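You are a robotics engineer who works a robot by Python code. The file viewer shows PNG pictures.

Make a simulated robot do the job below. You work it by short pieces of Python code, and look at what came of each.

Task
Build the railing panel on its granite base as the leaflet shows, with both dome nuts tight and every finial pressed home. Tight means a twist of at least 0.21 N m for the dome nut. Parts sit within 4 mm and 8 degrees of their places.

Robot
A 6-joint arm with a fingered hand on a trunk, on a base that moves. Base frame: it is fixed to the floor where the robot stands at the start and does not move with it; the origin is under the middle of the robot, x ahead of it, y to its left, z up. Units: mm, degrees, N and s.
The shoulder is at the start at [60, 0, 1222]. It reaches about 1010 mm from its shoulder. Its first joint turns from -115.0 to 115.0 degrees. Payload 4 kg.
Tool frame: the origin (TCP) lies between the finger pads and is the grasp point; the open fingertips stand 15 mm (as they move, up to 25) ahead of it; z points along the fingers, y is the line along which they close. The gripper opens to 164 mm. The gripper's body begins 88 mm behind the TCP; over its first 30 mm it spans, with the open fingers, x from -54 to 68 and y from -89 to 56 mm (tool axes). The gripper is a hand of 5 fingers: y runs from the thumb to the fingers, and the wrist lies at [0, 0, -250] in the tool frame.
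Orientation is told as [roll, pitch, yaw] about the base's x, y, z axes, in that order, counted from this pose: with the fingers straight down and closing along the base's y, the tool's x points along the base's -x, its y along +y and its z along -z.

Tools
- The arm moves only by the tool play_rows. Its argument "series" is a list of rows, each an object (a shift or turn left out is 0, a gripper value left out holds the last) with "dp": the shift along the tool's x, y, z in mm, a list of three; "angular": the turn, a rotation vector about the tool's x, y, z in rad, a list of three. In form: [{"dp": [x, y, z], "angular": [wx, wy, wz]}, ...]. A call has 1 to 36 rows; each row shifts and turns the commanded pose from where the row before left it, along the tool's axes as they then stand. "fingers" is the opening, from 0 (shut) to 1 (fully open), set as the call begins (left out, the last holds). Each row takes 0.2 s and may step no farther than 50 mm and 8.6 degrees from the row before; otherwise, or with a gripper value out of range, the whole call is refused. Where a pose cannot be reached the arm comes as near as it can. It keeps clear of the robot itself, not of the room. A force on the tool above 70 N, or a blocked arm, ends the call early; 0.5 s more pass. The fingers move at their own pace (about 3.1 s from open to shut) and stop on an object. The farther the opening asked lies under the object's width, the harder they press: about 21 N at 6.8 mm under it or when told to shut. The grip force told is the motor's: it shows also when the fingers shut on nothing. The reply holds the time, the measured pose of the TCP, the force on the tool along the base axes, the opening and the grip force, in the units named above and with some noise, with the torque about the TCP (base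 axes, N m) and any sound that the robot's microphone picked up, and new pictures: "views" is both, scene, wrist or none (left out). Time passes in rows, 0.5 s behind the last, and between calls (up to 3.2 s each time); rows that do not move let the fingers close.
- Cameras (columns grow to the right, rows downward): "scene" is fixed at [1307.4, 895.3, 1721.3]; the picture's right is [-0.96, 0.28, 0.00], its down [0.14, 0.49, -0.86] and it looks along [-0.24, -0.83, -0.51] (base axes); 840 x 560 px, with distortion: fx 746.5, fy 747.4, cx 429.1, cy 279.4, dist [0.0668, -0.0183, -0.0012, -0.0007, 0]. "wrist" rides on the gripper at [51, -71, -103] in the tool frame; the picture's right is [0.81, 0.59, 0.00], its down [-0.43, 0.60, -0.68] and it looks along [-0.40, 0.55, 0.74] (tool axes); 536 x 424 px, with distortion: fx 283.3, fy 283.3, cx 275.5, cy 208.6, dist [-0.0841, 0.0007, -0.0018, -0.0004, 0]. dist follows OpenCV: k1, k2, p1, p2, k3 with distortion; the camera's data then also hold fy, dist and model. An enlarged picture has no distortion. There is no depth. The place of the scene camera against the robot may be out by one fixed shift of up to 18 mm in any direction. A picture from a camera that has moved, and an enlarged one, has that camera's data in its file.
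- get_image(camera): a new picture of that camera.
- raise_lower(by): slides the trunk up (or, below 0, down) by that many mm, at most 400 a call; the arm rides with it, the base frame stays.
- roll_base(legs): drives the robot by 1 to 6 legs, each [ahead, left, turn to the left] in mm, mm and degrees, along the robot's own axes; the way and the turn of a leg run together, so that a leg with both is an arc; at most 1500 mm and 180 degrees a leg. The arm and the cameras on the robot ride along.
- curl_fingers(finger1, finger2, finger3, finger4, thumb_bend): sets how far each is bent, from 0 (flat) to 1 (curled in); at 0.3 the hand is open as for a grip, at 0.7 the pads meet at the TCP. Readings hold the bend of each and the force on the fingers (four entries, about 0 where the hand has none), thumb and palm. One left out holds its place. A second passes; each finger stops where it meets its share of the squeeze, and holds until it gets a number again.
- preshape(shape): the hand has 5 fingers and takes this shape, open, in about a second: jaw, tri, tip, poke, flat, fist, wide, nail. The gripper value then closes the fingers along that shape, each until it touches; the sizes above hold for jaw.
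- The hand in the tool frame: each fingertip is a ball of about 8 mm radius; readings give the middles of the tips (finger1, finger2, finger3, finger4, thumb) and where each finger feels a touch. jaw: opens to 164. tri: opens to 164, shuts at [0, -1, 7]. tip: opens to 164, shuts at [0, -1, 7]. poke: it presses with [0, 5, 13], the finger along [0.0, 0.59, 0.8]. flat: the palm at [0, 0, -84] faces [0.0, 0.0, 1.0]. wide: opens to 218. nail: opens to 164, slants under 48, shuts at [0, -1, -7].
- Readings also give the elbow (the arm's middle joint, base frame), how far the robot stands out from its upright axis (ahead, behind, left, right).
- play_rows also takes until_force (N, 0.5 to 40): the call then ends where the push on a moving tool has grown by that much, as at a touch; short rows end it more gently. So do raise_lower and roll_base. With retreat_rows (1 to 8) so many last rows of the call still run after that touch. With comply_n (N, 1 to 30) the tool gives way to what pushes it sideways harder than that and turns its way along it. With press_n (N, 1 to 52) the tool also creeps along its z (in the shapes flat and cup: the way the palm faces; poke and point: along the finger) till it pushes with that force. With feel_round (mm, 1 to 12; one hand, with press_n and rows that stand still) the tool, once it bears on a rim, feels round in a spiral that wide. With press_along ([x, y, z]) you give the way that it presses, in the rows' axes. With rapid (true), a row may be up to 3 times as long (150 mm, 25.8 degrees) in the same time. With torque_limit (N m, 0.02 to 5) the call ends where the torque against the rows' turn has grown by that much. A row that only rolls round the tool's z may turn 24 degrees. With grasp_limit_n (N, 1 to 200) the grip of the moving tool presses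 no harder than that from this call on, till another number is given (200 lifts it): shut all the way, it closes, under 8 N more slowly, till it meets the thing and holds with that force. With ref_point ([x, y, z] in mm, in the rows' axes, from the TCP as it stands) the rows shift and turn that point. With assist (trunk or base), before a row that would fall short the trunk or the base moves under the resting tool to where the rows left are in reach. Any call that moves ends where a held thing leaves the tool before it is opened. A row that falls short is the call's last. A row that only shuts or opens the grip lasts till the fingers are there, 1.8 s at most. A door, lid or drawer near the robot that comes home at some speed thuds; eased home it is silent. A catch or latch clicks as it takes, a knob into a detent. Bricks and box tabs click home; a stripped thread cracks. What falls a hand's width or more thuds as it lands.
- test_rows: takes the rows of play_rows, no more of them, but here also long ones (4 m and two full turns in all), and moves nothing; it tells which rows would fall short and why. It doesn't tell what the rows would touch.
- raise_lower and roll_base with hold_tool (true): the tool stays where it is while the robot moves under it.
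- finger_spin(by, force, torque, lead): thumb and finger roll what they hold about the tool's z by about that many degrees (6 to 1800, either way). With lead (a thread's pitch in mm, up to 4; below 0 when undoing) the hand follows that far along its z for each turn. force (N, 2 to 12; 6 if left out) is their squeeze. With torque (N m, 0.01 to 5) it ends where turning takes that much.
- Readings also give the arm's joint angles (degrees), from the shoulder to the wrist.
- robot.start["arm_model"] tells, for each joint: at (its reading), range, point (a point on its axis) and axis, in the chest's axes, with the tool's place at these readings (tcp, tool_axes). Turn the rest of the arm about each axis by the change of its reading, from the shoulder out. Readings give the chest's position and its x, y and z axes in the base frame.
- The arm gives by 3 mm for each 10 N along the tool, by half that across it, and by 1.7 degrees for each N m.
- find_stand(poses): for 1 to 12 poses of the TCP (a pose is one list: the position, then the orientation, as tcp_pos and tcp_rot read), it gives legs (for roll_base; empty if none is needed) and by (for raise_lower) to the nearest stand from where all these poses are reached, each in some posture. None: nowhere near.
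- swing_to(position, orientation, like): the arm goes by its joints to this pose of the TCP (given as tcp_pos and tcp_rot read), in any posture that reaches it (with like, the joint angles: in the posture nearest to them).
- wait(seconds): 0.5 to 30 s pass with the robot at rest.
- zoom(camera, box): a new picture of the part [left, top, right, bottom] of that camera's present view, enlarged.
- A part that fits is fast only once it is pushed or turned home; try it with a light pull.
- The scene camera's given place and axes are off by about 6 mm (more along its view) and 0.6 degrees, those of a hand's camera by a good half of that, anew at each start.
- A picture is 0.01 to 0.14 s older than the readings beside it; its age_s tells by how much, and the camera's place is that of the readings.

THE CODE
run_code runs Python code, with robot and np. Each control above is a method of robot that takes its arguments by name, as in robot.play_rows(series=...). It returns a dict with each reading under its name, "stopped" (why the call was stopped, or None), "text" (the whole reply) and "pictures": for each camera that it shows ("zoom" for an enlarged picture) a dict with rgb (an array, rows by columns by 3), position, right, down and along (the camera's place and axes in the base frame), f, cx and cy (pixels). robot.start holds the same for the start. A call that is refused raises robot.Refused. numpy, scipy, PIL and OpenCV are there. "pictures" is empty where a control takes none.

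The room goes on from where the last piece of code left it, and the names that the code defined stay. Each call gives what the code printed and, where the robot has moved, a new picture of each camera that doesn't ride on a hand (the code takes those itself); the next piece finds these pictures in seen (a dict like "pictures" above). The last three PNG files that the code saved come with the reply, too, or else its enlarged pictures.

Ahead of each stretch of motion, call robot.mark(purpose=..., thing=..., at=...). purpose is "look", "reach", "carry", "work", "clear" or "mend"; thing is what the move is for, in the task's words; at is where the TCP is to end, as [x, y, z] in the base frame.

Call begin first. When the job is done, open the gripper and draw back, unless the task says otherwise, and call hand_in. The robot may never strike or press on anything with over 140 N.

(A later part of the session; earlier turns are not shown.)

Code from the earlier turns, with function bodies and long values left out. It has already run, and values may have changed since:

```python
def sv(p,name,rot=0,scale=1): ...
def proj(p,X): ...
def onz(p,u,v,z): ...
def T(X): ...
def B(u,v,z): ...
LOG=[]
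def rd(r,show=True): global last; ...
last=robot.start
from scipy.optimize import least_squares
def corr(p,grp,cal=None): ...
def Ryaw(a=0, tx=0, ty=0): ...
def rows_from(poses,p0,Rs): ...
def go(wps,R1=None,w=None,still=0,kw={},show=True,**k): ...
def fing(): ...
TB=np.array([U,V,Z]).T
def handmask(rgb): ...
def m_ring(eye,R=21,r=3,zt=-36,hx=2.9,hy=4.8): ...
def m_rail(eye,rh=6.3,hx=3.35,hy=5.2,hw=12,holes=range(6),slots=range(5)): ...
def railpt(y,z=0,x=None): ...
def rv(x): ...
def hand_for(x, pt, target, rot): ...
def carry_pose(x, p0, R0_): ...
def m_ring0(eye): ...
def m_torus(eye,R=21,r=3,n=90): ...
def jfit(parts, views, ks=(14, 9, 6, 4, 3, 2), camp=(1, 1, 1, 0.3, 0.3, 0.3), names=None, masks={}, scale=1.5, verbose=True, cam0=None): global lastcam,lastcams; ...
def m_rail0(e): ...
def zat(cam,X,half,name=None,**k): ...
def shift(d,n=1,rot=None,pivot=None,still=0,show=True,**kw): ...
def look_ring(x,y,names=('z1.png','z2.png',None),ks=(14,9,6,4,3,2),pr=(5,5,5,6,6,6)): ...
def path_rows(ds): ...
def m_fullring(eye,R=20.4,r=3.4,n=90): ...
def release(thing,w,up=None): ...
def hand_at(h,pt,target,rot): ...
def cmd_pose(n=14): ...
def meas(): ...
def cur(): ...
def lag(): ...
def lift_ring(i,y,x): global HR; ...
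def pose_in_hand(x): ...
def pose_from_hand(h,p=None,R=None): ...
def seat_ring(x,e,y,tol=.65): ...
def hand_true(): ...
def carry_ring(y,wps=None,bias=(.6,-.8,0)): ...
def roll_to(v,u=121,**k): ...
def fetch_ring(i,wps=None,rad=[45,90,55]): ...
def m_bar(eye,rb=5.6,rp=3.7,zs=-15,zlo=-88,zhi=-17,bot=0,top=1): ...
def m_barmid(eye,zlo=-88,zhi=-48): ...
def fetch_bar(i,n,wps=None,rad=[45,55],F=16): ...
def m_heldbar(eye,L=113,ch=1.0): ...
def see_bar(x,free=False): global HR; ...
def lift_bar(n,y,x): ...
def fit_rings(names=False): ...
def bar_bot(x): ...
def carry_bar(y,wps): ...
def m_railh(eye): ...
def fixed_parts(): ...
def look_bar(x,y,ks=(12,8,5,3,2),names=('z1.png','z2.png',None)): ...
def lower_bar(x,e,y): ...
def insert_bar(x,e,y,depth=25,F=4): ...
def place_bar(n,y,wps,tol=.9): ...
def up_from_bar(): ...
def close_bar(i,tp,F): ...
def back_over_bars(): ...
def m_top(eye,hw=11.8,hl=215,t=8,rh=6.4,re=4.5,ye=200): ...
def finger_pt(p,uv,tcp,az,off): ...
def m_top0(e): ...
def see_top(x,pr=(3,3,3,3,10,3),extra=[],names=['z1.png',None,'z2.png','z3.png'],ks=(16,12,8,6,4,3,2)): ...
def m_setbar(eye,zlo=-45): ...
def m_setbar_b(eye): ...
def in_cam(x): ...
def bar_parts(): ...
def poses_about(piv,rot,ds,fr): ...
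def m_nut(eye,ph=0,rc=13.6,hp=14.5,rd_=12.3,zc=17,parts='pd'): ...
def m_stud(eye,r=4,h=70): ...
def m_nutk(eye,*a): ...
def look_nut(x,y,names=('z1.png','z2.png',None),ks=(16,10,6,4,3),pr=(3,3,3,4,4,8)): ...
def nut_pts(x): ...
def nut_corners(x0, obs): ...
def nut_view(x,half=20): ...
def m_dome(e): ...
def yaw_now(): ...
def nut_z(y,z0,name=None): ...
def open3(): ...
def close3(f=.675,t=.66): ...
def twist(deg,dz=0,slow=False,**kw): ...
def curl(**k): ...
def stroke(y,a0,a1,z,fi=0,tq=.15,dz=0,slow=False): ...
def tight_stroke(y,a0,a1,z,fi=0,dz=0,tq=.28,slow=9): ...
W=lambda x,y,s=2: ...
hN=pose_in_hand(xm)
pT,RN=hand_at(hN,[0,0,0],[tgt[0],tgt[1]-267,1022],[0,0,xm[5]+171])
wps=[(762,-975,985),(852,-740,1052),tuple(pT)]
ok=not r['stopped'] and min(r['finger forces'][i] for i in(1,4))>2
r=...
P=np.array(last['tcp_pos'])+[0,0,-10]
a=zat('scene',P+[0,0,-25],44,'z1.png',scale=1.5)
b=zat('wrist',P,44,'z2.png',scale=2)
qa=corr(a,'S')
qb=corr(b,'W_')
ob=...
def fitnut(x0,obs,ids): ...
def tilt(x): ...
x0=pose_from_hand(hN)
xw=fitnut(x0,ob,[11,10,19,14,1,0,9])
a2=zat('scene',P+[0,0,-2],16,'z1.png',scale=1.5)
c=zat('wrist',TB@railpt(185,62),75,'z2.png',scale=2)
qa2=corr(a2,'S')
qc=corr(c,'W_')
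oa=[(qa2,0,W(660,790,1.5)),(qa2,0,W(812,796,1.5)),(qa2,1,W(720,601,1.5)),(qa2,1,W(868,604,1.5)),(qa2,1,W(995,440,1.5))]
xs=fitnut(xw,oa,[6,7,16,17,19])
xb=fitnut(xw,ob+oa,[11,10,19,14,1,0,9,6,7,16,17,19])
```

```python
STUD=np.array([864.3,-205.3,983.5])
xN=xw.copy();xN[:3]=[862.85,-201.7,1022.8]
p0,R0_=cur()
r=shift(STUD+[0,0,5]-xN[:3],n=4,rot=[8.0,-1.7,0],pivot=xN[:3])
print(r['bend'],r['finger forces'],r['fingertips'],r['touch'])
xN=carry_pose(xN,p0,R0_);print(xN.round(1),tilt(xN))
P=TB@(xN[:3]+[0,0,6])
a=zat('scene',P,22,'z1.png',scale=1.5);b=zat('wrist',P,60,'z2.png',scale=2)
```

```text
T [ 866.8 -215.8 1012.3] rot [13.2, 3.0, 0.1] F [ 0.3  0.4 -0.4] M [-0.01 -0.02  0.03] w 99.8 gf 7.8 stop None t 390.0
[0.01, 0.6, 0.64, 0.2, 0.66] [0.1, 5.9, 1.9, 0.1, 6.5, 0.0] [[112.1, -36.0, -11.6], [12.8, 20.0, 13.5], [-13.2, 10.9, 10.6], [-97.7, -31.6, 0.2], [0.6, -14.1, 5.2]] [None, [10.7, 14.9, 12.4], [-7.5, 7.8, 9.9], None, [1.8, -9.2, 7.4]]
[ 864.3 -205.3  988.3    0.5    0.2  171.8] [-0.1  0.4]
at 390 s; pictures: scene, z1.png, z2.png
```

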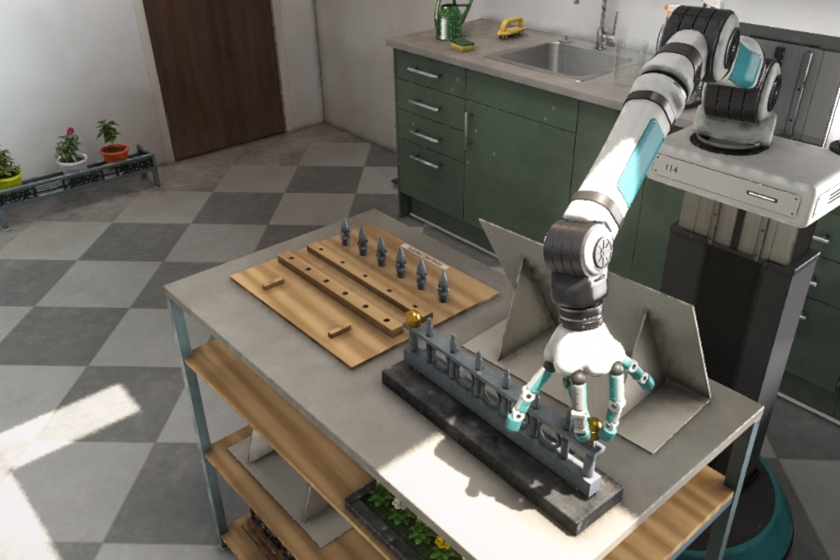

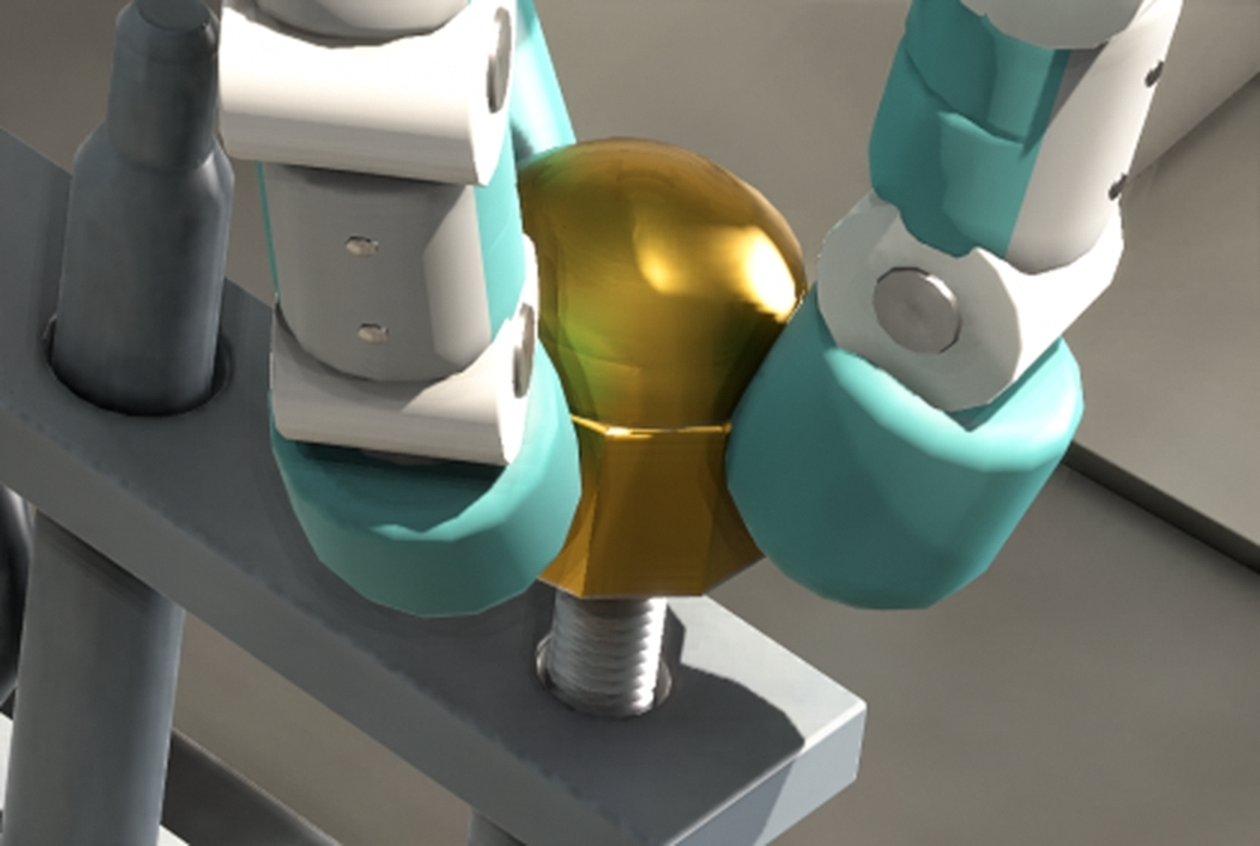

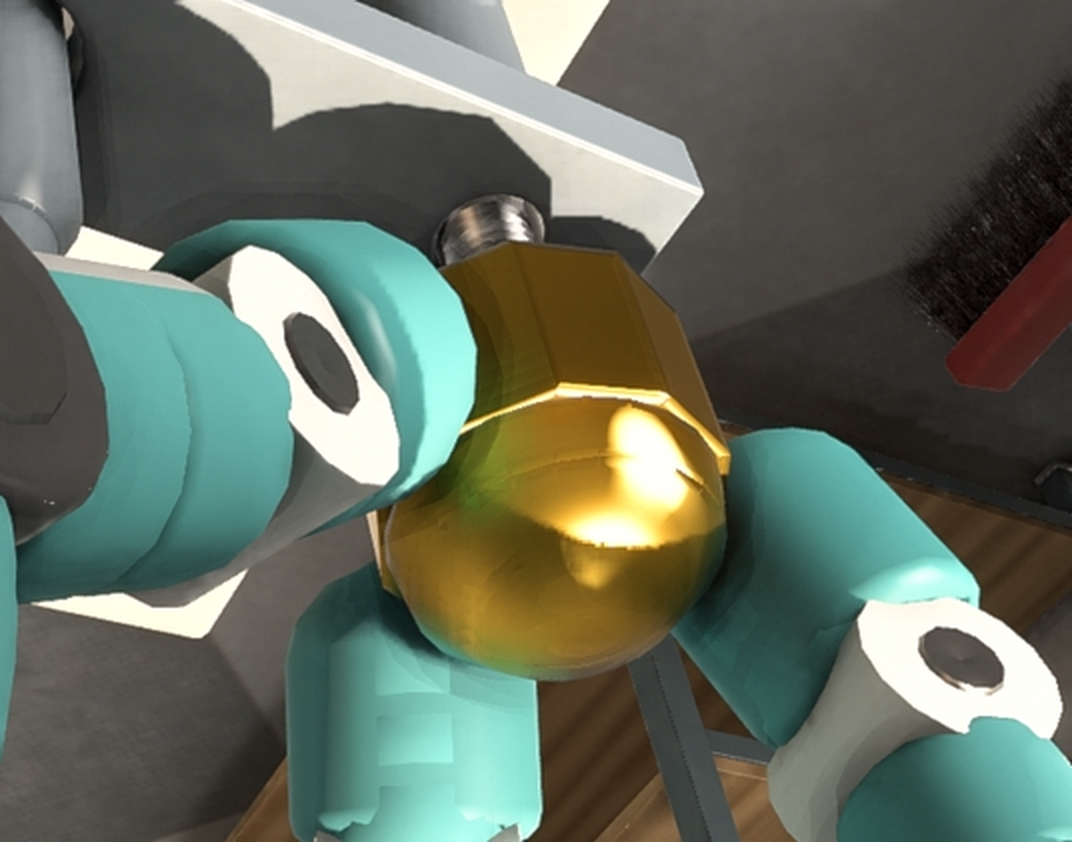

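```python
qa=corr(a,'S');qb=corr(b,'W_')
ob=[(qb,1,W(559,383)),(qb,1,W(668,393)),(qb,1,W(730,455)),(qb,1,W(383,585)),(qb,0,W(511,241)),(qb,0,W(617,253)),(qb,0,W(676,313))]
xw=fitnut(xN,ob,[11,10,19,14,1,0,9]);print(xw.round(1),tilt(xw))
cw=T(onz(qb,*W(703,190),970.4));print('corner by wrist',cw.round(1),'offset to scene',(np.array([852.7,-189.8])-cw[:2]).round(1))
print('nut by wrist, corrected',(xw[:2]+np.array([852.7,-189.8])-cw[:2]).round(1),xw[2].round(1))
oa=[(qa,0,W(582,596,1.5)),(qa,0,W(702,595,1.5)),(qa,1,W(608,433,1.5))]
for (q,t,uv),i in zip(oa,[6,7,16]):
    Pn=T(nut_pts(xw)[i]);print('by scene',(T(onz(q,*uv,Pn[2]))-Pn+xw[:3]).round(1))
print('stud base scene',T(onz(qa,*W(604,672,1.5),970.4)).round(1),'corner',T(onz(qa,*W(866,706,1.5),970.4)).round(1))
```

```text
[-0.7  0.1  0.7  0.6 -0.1 -0.8  0.1  0.   0.2 -0.5 -0.   0.  -0.2  0.5]
[ 863.9 -206.5  989.6   -0.5    0.4  171.6] [-0.3 -0.3]
corner by wrist [ 852.8 -188.9  970.4] offset to scene [-0.1 -0.9]
nut by wrist, corrected [ 863.8 -207.4] 989.6
by scene [ 865.1 -206.3  989.6]
by scene [ 865.  -206.3  989.6]
by scene [ 865.2 -206.   989.6]
stud base scene [ 864.2 -204.8  970.4] corner [ 852.8 -189.7  970.4]
at 390 s; pictures: none, as the robot has not moved
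```

```python
p,R=cur();p0,R0_=p.copy(),R.copy()
poses=[(p+TB@np.array(d,float),R) for d in[(-.2,1.4,-3),(-.2,1.4,-6),(-.2,1.4,-9),(-.2,1.4,-12),(-.2,1.4,-14.2)]]
r=rd(robot.play_rows(series=rows_from(poses,p,R),until_force=3))
print(r['bend'],r['finger forces'],r['fingertips'],r['touch']);fing()
xN=carry_pose(xw,p0,R0_);print(xN.round(1))
P=TB@(railpt(200,70))
a=zat('scene',P,22,'z1.png',scale=1.5);b=zat('wrist',P,60,'z2.png',scale=2)
```

```text
T [ 867.1 -213.2  998.5] rot [13.3, 2.9, 0.0] F [1.3 0.  0.2] M [0.   0.   0.01] w 100.0 gf 7.6 stop None t 391.4
[0.01, 0.59, 0.64, 0.2, 0.66] [0.1, 6.0, 2.4, 0.0, 6.9, 0.0] [[112.1, -36.0, -11.6], [12.8, 20.0, 13.5], [-13.8, 9.6, 10.4], [-97.7, -31.6, 0.2], [0.6, -14.1, 5.2]] [None, [11.4, 15.0, 11.9], [-8.1, 8.0, 9.5], None, [2.2, -8.8, 6.1]]
  tips [[12.8, 20.0, 13.5], [-13.8, 9.6, 10.4], [0.6, -14.1, 5.2]] ff [0.1, 6.0, 2.4, 0.0, 6.9, 0.0] ['touch: [-, [11.4, 15.0, 11.9], [-8.1, 8.0, 9.5], -, [2.2, -8.8, 6.1]]']
[ 863.7 -205.3  975.5   -0.4    0.4  171.6]
at 391 s; pictures: scene, z1.png, z2.png
```

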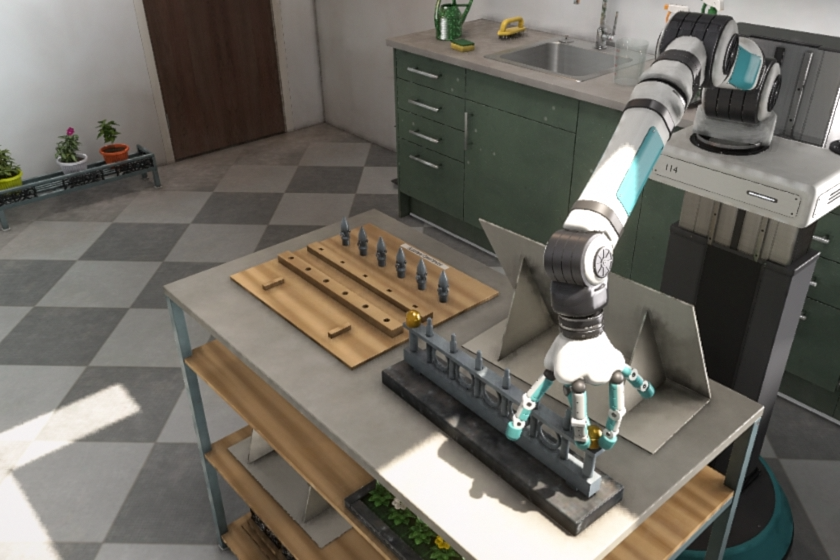

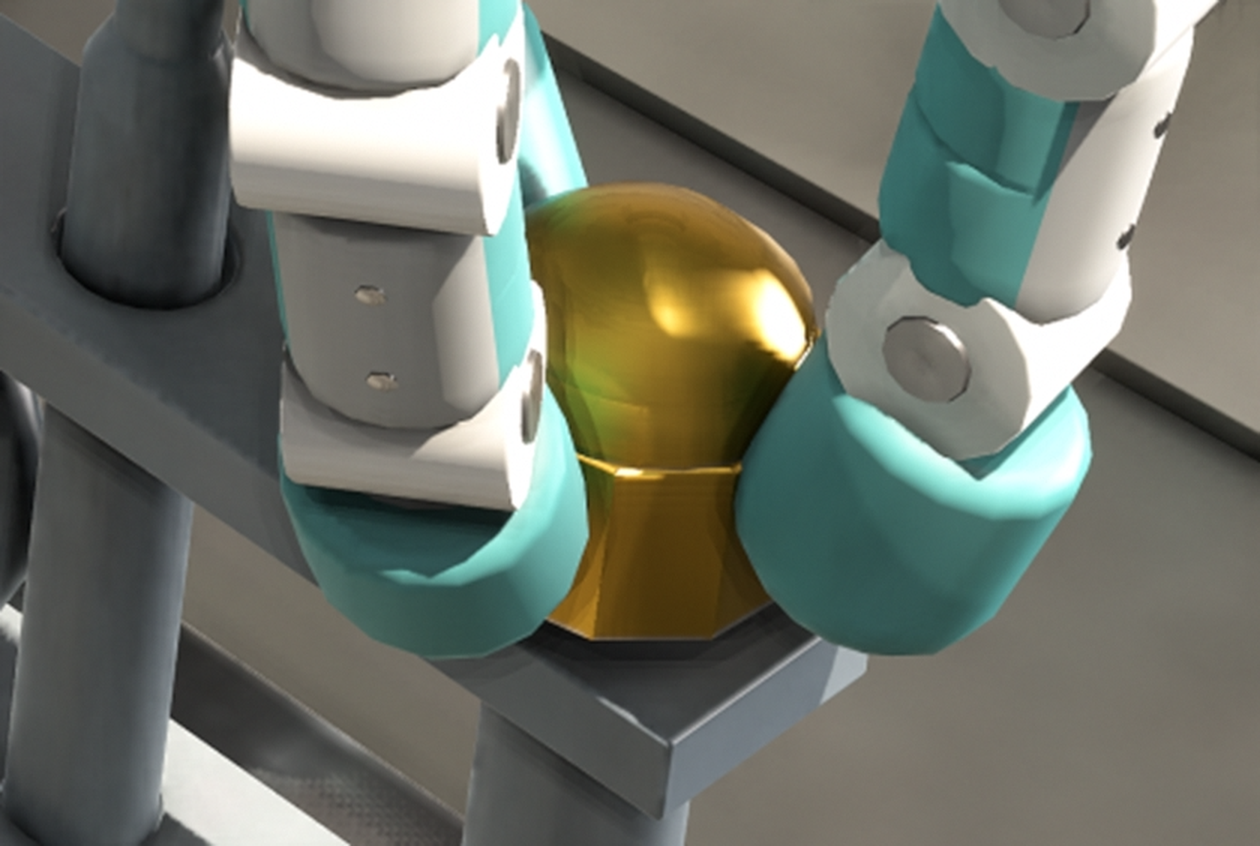

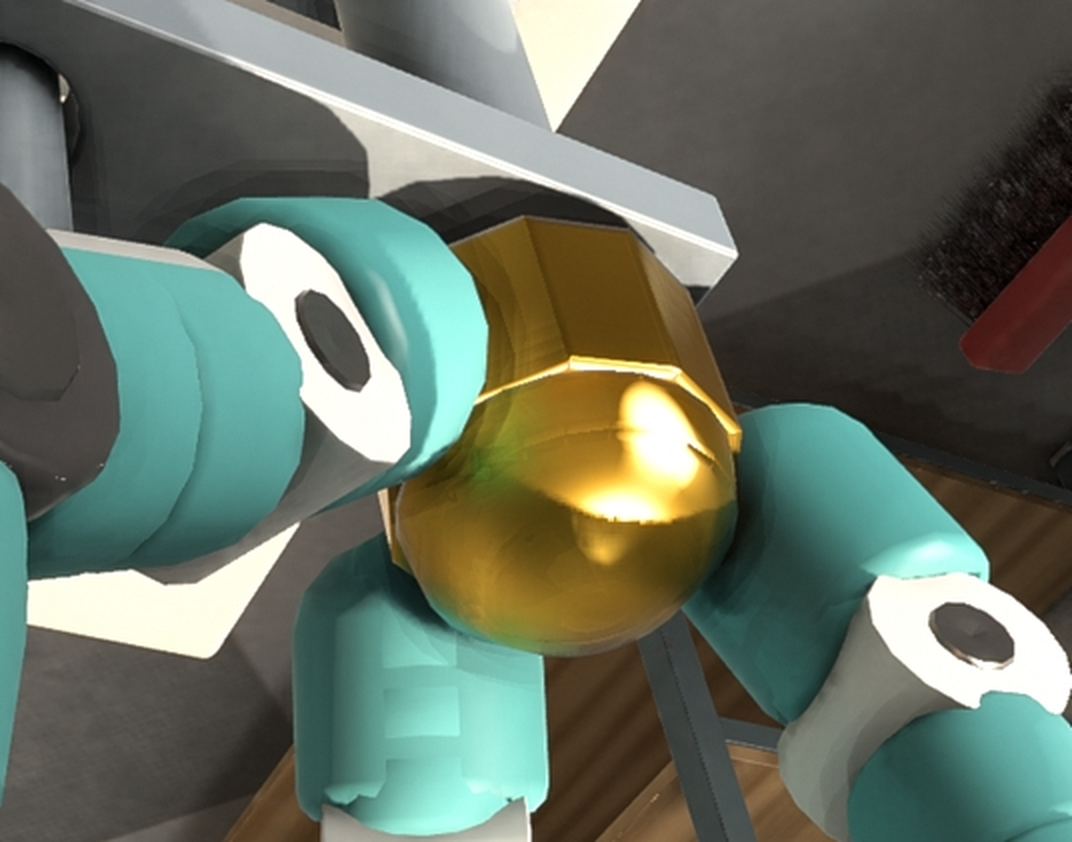

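```python
robot.mark(purpose='work',thing='second dome nut',at=list(map(float,B(864.3,-204.8,993))))
r=curl(finger2=.605,finger3=.605,finger4=.39,thumb_bend=.605);print(r['bend'],r['finger forces'],r['fingertips'])
assert max(r['finger forces'][:5])<1
r=go([(864.3,-204.8,993.2)],Ryaw(64));print(r['bend'],r['finger forces'])
assert .33<r['bend'][3]<.44 and max(r['finger forces'][:5])<1
z=nut_z(200,5.4,'z2.png');print('nut over seat',z)
r=close3(.68,.655);rd(r);print(r['bend'],r['finger forces'],r['fingertips'])
r=twist(yaw_now()+31,torque_limit=.15)
z=nut_z(200,z-.33,'z1.png');print('nut over seat',z,r['bend'])
```

```text
[0.01, 0.55, 0.59, 0.32, 0.6] [0.0, 0.0, 0.0, 0.1, 0.0, 0.1] [[112.1, -36.0, -11.6], [21.6, 29.2, 11.0], [-17.9, 23.4, 7.6], [-81.7, -26.4, 7.0], [-0.1, -27.1, 5.8]]
T [ 864.7 -204.2  992.8] rot [0.3, 0.2, -0.9] F [ 0.5 -0.   0.8] M [ 0.    0.01 -0.01] w 98.4 gf 0.0 stop None t 393.6
[0.01, 0.6, 0.6, 0.39, 0.6] [0.1, 0.0, 0.1, 0.0, 0.1, 0.0]
nut over seat 5.202337163852235
T [ 863.8 -205.3  993.5] rot [0.4, 0.2, -0.9] F [-1.6 -0.7  1. ] M [ 0.1  -0.07 -0.04] w 99.4 gf 8.6 stop None t 394.9
[0.01, 0.63, 0.63, 0.39, 0.65] [0.0, 4.0, 4.1, 0.0, 8.8, 0.0] [[112.1, -36.0, -11.6], [11.0, 14.8, 9.5], [-12.5, 15.8, 9.7], [-67.6, -21.9, 7.0], [-0.3, -18.9, 7.6]]
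  turn 95.0 t 396.3 yaw -31.1 z 993.0 Mz 0.05 F [ 1.8  1.5 -0.6] ff [0.0, 4.6, 5.2, 0.1, 7.8] None []
nut over seat 5.022987963089918 [0.01, 0.63, 0.62, 0.39, 0.64]
at 396 s; pictures: scene, z2.png, z1.png
```

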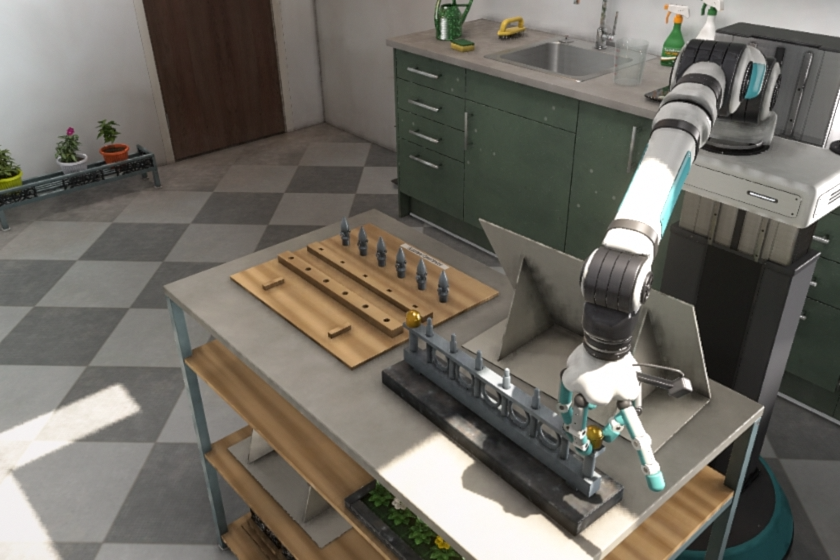

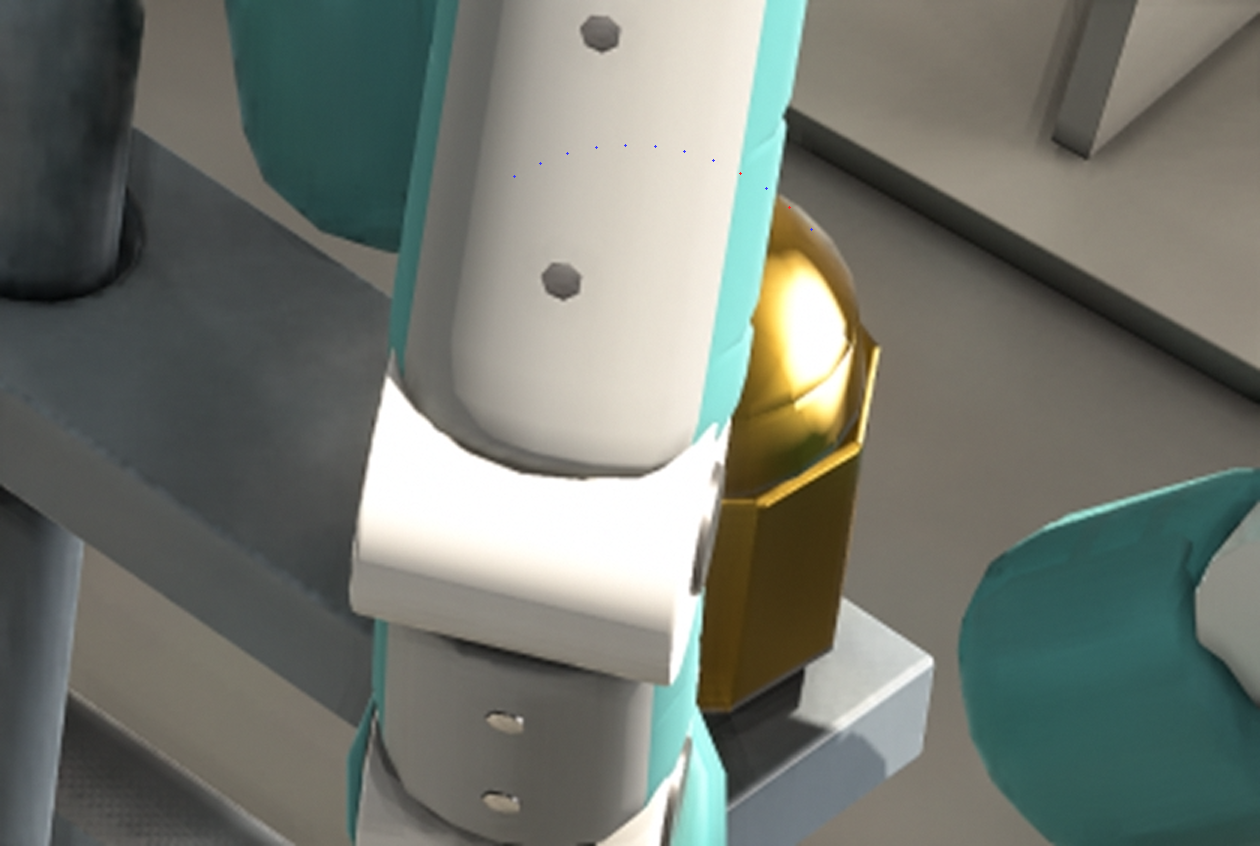

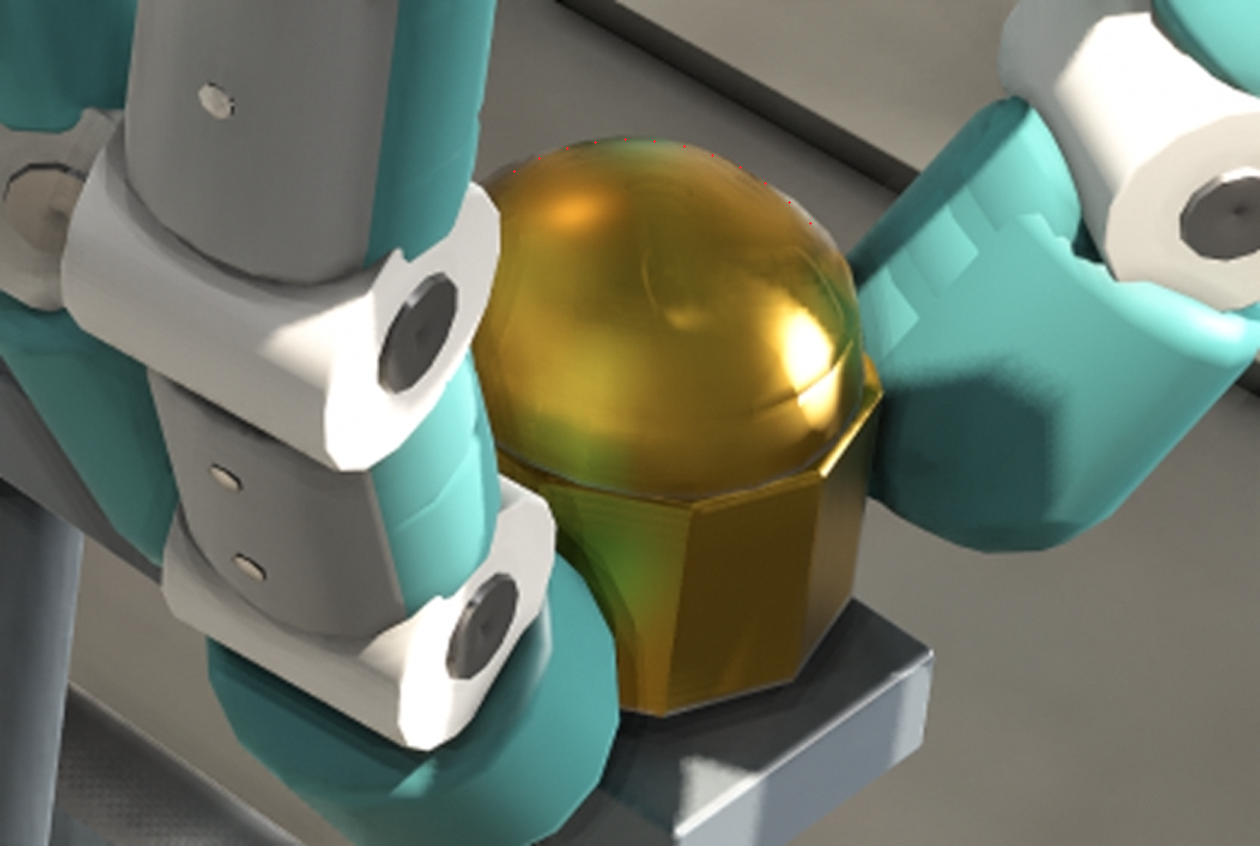

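```python
for i in range(4):
    z,r=stroke(200,64,-31,z,fi=3,dz=(1.2 if i==3 else 0))
    if r['stopped']: break
```

```text
turn -94.9 t 399.0 yaw 64.2 z 993.7 Mz -0.02 F [-0.2  0.4  0.9] ff [0.0, 0.0, 0.0, 0.0, 0.0] None []
  turn 95.0 t 401.8 yaw -31.1 z 995.1 Mz 0.01 F [2.8 1.  0.2] ff [0.1, 3.8, 5.2, 0.1, 5.5] None []
nut over seat 4.83
  turn -95.0 t 404.4 yaw 64.2 z 993.4 Mz 0.01 F [-0.   0.1 -0.1] ff [0.0, 0.1, 0.0, 0.0, 0.0] None []
  turn 95.1 t 407.1 yaw -31.3 z 993.4 Mz 0.03 F [ 2.2  0.6 -0.3] ff [0.0, 5.7, 5.0, 0.0, 7.3] None []
nut over seat 4.44
  turn -95.2 t 410.0 yaw 64.1 z 993.4 Mz -0.03 F [ 0.6 -0.3 -0.7] ff [0.0, 0.0, 0.0, 0.0, 0.0] None []
  turn 95.0 t 412.9 yaw -31.3 z 993.9 Mz 0.07 F [ 3.5 -0.2  0. ] ff [0.0, 5.5, 5.6, 0.0, 7.5] None []
nut over seat 4.21
  turn -95.0 t 415.7 yaw 64.0 z 992.3 Mz -0.01 F [-0.2 -1.2  0.6] ff [0.0, 0.0, 0.1, 0.0, 0.0] None []
  turn 95.0 t 418.5 yaw -31.3 z 993.2 Mz 0.02 F [ 3.8 -1.5  1.1] ff [0.0, 3.4, 3.7, 0.1, 1.8] None []
nut over seat 3.92
at 418 s; pictures: scene, z1.png
```

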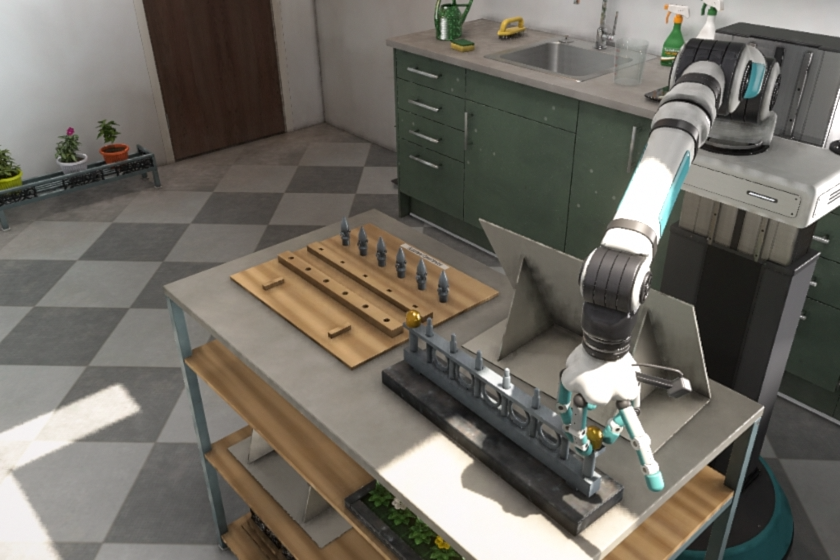

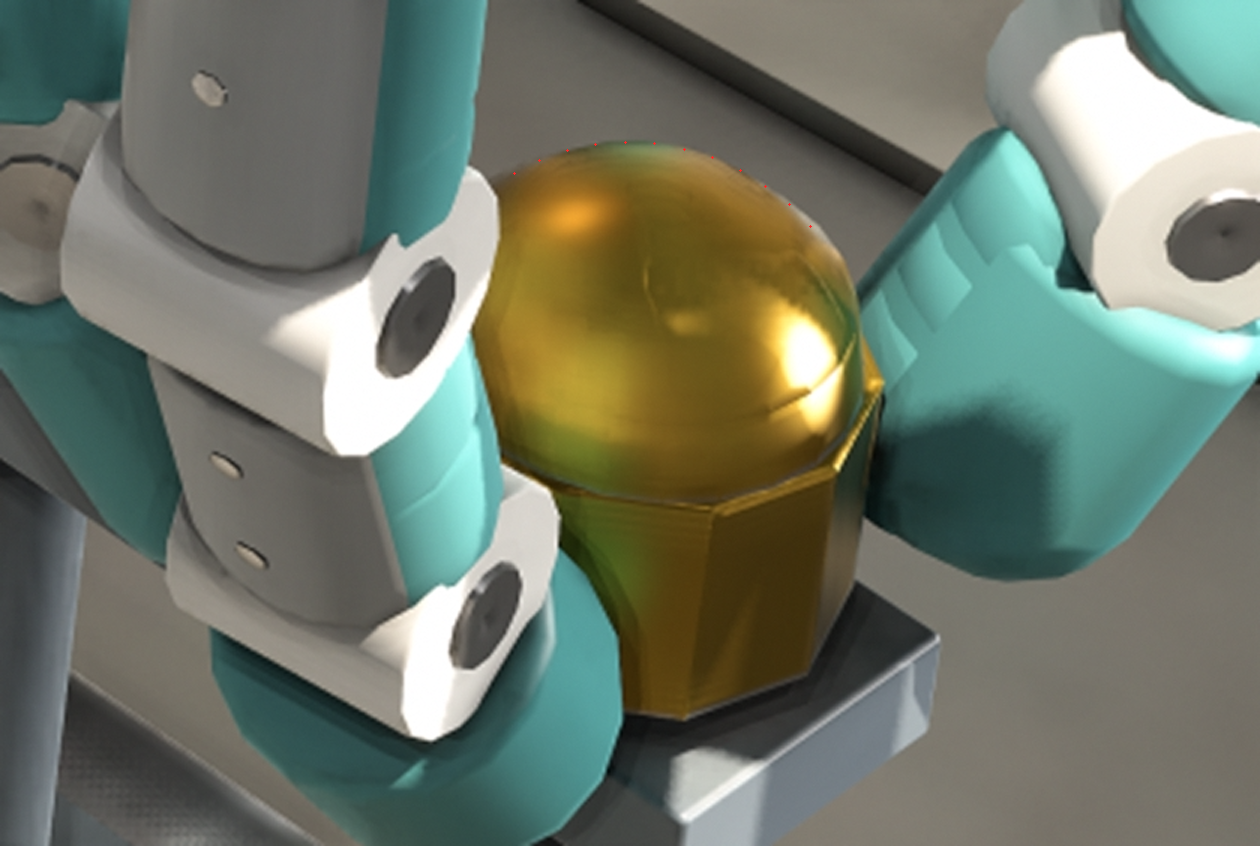

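```python
for i in range(11):
    z,r=stroke(200,64,-31,z,fi=3,dz=(1.2 if i==2 else 0))
    if r['stopped'] or z<.85: break
print(T(cur()[0]))
```

```text
waited [0.01, 0.6, 0.59, 0.39, 0.6] [0.0, 0.0, 0.0, 0.0, 0.0, 0.0]
  turn -95.0 t 421.9 yaw 64.2 z 992.1 Mz -0.03 F [-0.6  0.3 -0.5] ff [0.1, 0.0, 0.0, 0.0, 0.0] None []
  turn 95.1 t 424.6 yaw -31.1 z 992.7 Mz 0.04 F [5.1 0.1 0.6] ff [0.0, 3.1, 4.3, 0.0, 1.6] None []
nut over seat 3.62
  turn -95.1 t 427.3 yaw 64.2 z 992.0 Mz 0.01 F [ 0.  -0.4 -0.2] ff [0.0, 0.0, 0.0, 0.0, 0.0] None []
  turn 95.0 t 430.1 yaw -31.4 z 992.5 Mz 0.02 F [ 4.3 -0.7  1.2] ff [0.1, 3.9, 3.6, 0.1, 1.5] None []
nut over seat 3.23
  waited [0.01, 0.61, 0.59, 0.39, 0.6] [0.0, 0.0, 0.4, 0.1, 0.0, 0.0]
  turn -95.0 t 433.6 yaw 64.0 z 990.8 Mz 0.0 F [-1.  -0.1 -0.3] ff [0.0, 0.0, 0.0, 0.0, 0.0] None []
  turn 94.9 t 436.4 yaw -31.1 z 991.7 Mz 0.1 F [ 6.1  0.  -0.4] ff [0.1, 2.8, 5.4, 0.1, 1.5] None []
nut over seat 2.87
  waited [0.01, 0.6, 0.62, 0.39, 0.59] [0.0, 0.1, 3.5, 0.0, 0.0, 0.1]
Traceback (most recent call last):
  File "code111", line 3, in <module>
    z,r=stroke(200,64,-31,z,fi=3,dz=(1.2 if i==2 else 0))
        ~~~~~~^^^^^^^^^^^^^^^^^^^^^^^^^^^^^^^^^^^^^^^^^^^
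  File "code85", line 15, in stroke
    open3();assert .33<last['bend'][fi]<.44
    ~~~~~^^
  File "code84", line 5, in open3
    assert max(r['finger forces'][:5])<.6
           ^^^^^^^^^^^^^^^^^^^^^^^^^^^^^^
AssertionError
at 438 s; pictures: scene, z1.png
```

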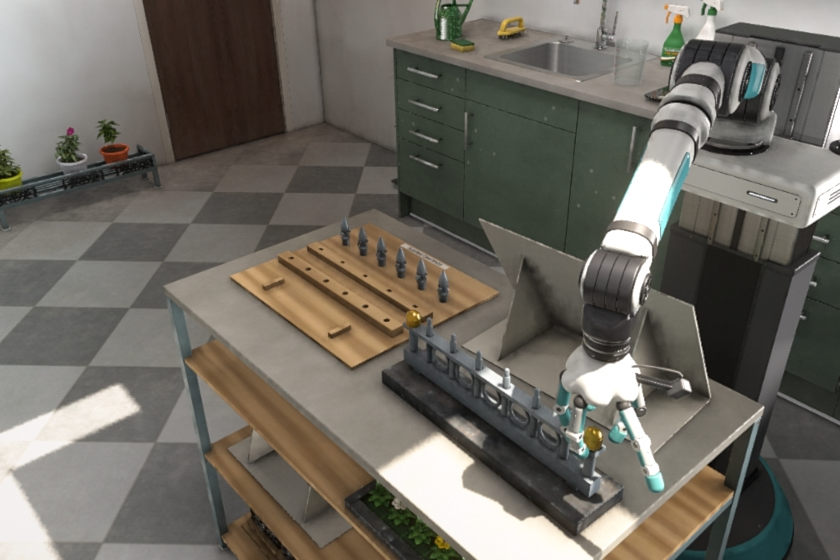

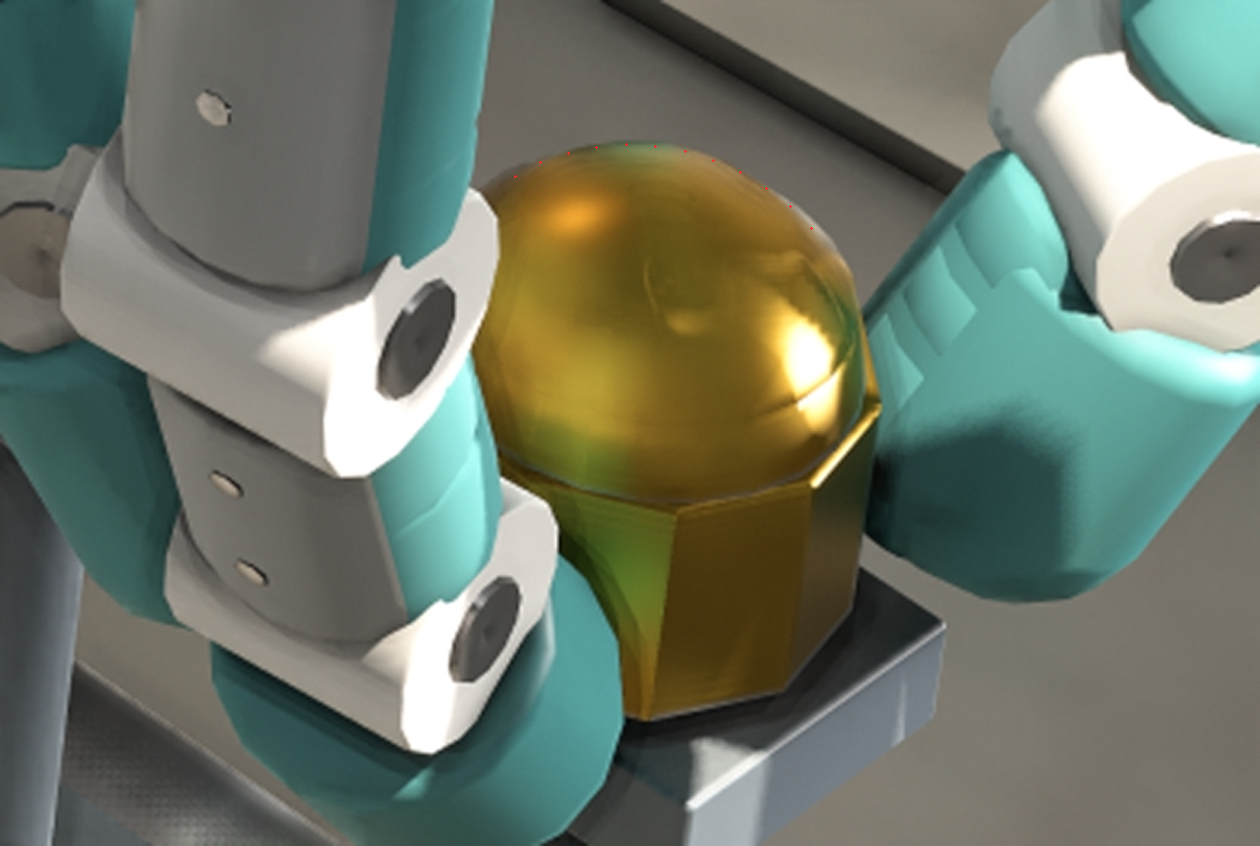

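```python
print(last['text'])
p,R=meas();print(T(p).round(1),T(cur()[0]).round(1),yaw_now())
for t in last['touch']:
    if t: print('touch at',T(p+R@np.array(t)).round(1))
print([T(p+R@np.array(t)).round(1) for t in last['fingertips']]);print(railpt(155,90.4))
for l in LOG[-9:]: print(l['time_s'],T(l['tcp_pos']).round(1),l['bend'],l['finger forces'],l['touch'],l['fingertips'][2],T(l['wrist_force']).round(1))
a=zat('scene',TB@railpt(180,75),34,'z1.png',scale=1.5);b=zat('wrist',TB@railpt(180,75),80,'z2.png',scale=2)
```

```text
time_s: 438.2
tcp_pos: [869.5, 183.7, 989.8]
tcp_rot: [0.3, 0.1, -95.5]
wrist_force: [3.1, 0.9, -1.9]
mean force: [3.3, 0.61, -0.27]
moment: [0.04, -0.05, 0.06]
width: 98.3
finger_force: 1.9
shape: fingers
bend: [0.01, 0.6, 0.62, 0.39, 0.59]
finger forces: [0.0, 0.1, 3.5, 0.0, 0.0, 0.1]
fingertips: [[112.1, -36.0, -11.6], [15.6, 20.4, 10.0], [-8.4, 20.5, 10.3], [-67.6, -21.9, 7.0], [-0.2, -31.6, 7.1]]
touch: [-, -, [-9.8, 18.1, 17.7], -, -]
joint angles: [-18.0, 66.3, 0.0, 51.5, -0.2, 61.7, 49.1]
elbow: [595.0, -77.1, 1398.7]
trunk travel left (down, up): [-820.0, 170.0]
robot x, y, heading: [294.5, -338.0, 25.3]
stands out: [808.0, 338.0, 350.0, 319.0]
chest position: [296.3, -332.4, 1291.3]
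chest axes: [[0.9028, 0.43, -0.0029], [-0.43, 0.9028, -0.0016], [0.0019, 0.0027, 1.0]]
[ 864.6 -205.5  989.8] [ 864.4 -204.8  990.8] -30.994307437930075
touch at [ 875.2 -223.2  972.2]
[array([ 891. ,  -90.8, 1001.4]), array([ 890.2, -202.6,  979.9]), array([ 878. , -223.2,  979.6]), array([ 811.2, -252.4,  982.6]), array([ 837.4, -189.5,  982.5])]
[ 862.79 -250.   1004.6 ]
428.6 [ 864.2 -205.7  992.4] [0.01, 0.64, 0.63, 0.39, 0.65] [0.1, 3.6, 4.1, 0.0, 6.5, 0.0] [None, [6.7, 10.0, 9.6], [-8.1, 10.9, 10.1], None, [-0.8, -13.6, 6.4]] [-12.1, 15.8, 9.6] [-0.2 -1.3  1.6]
430.1 [ 865.6 -204.5  992.5] [0.01, 0.64, 0.62, 0.39, 0.66] [0.1, 3.9, 3.6, 0.1, 1.5, 0.0] [None, [6.8, 9.7, 9.1], [-6.8, 13.2, 11.2], None, [-0.7, -12.4, 7.5]] [-11.1, 17.0, 10.9] [ 4.3 -0.7  1.2]
431.4 [ 863.8 -206.2  992.7] [0.01, 0.61, 0.6, 0.39, 0.6] [0.0, 0.0, 2.1, 0.1, 0.0, 0.1] [None, None, [-16.4, 19.0, 21.1], None, None] [-14.1, 20.0, 11.8] [ 0.  -0.1  2.6]
431.9 [ 863.8 -204.8  993.7] [0.01, 0.61, 0.59, 0.39, 0.6] [0.0, 0.0, 0.4, 0.1, 0.0, 0.0] [None, None, [-17.7, 20.1, 20.2], None, None] [-14.2, 22.8, 9.8] [-0.5  0.3  0.6]
Traceback (most recent call last):
  File "code112", line 7, in <module>
    for l in LOG[-9:]: print(l['time_s'],T(l['tcp_pos']).round(1),l['bend'],l['finger forces'],l['touch'],l['fingertips'][2],T(l['wrist_force']).round(1))
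                                                                                               ~^^^^^^^^^
KeyError: 'touch'
at 438 s; pictures: scene
```

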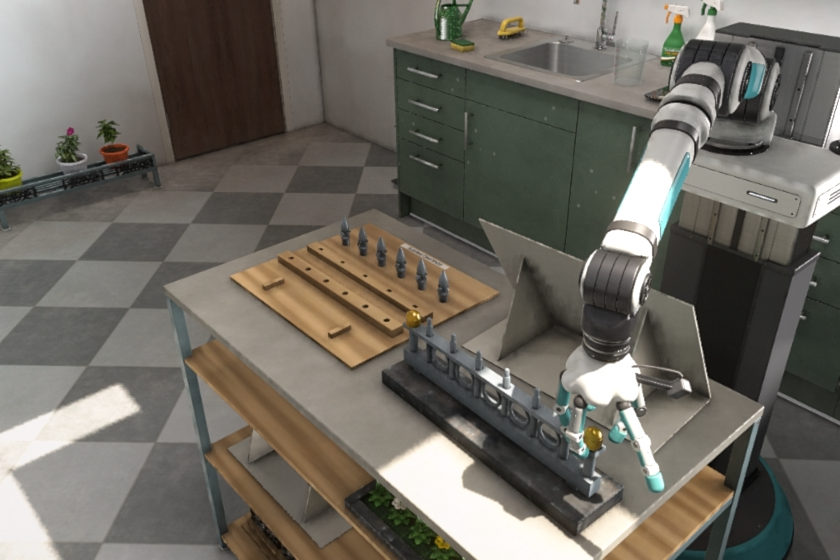

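```python
r=twist(yaw_now()-64,dz=-2.5);assert not r['stopped']
close3(.68,.655);r=twist(yaw_now()+31,torque_limit=.15);print(r['touch'])
z=nut_z(200,z-.33,'z1.png');print('nut over seat',round(z,2))
for i in range(6):
    if r['stopped'] or z<.85: break
    z,r=stroke(200,64,-31,z,fi=3)
print(r['touch'])
```

```text
turn -95.0 t 439.9 yaw 63.9 z 994.5 Mz 0.02 F [ 0.4 -0.8  1.2] ff [0.1, 0.0, 0.0, 0.0, 0.0] None []
  turn 95.0 t 442.6 yaw -31.0 z 994.6 Mz 0.01 F [ 3.  -0.3  0. ] ff [0.1, 6.3, 4.3, 0.0, 6.4] None []
[None, [7.7, 10.0, 9.7], [-5.7, 12.2, 11.1], None, [-0.3, -12.7, 6.6]]
nut over seat 2.61
  turn -95.0 t 445.2 yaw 64.2 z 992.9 Mz -0.04 F [-0.6  0.1  1. ] ff [0.0, 0.0, 0.1, 0.1, 0.1] None []
  turn 95.0 t 448.0 yaw -31.0 z 993.3 Mz 0.03 F [ 4.  -1.2  0.4] ff [0.0, 5.1, 3.9, 0.0, 1.8] None []
nut over seat 2.28
  turn -94.9 t 450.9 yaw 64.1 z 994.5 Mz 0.03 F [-0.  -0.1 -0.2] ff [0.0, 0.0, 0.1, 0.1, 0.1] None []
  turn 94.9 t 453.6 yaw -31.3 z 995.2 Mz 0.04 F [ 1.9 -0.7  1. ] ff [0.1, 6.1, 5.0, 0.0, 6.6] None []
nut over seat 1.95
  turn -94.9 t 456.3 yaw 64.0 z 993.3 Mz 0.03 F [ 0.3 -0.7 -0.8] ff [0.0, 0.0, 0.0, 0.0, 0.0] None []
  turn 95.0 t 459.1 yaw -31.3 z 994.7 Mz 0.0 F [ 3.9 -1.4 -0.4] ff [0.1, 5.9, 3.6, 0.0, 1.8] None []
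nut over seat 1.7
  turn -95.0 t 461.9 yaw 64.1 z 993.3 Mz 0.0 F [ 0.4 -0.2 -0.7] ff [0.0, 0.0, 0.0, 0.0, 0.0] None []
  turn 95.1 t 464.7 yaw -31.4 z 993.7 Mz 0.02 F [ 2.9 -0.8  1. ] ff [0.1, 5.5, 4.6, 0.0, 5.6] None []
nut over seat 1.41
  turn -94.9 t 467.3 yaw 64.2 z 993.3 Mz -0.01 F [-0.6  0.4 -0.1] ff [0.0, 0.1, 0.1, 0.0, 0.1] None []
  turn 94.8 t 470.0 yaw -31.2 z 993.1 Mz 0.0 F [ 3.2 -0.7  0. ] ff [0.1, 6.2, 4.6, 0.0, 6.5] None []
nut over seat 1.13
  turn -94.9 t 472.7 yaw 64.2 z 994.1 Mz 0.01 F [-0.1  0.6 -0.2] ff [0.1, 0.1, 0.0, 0.0, 0.0] None []
  turn 95.1 t 475.4 yaw -31.4 z 992.6 Mz 0.06 F [ 4.7 -0.7  0.5] ff [0.0, 6.0, 4.1, 0.0, 2.5] None []
nut over seat 0.79
[None, [7.1, 9.2, 9.4], [-7.2, 11.1, 11.2], None, [0.2, -13.7, 5.6]]
at 475 s; pictures: scene, z1.png
```

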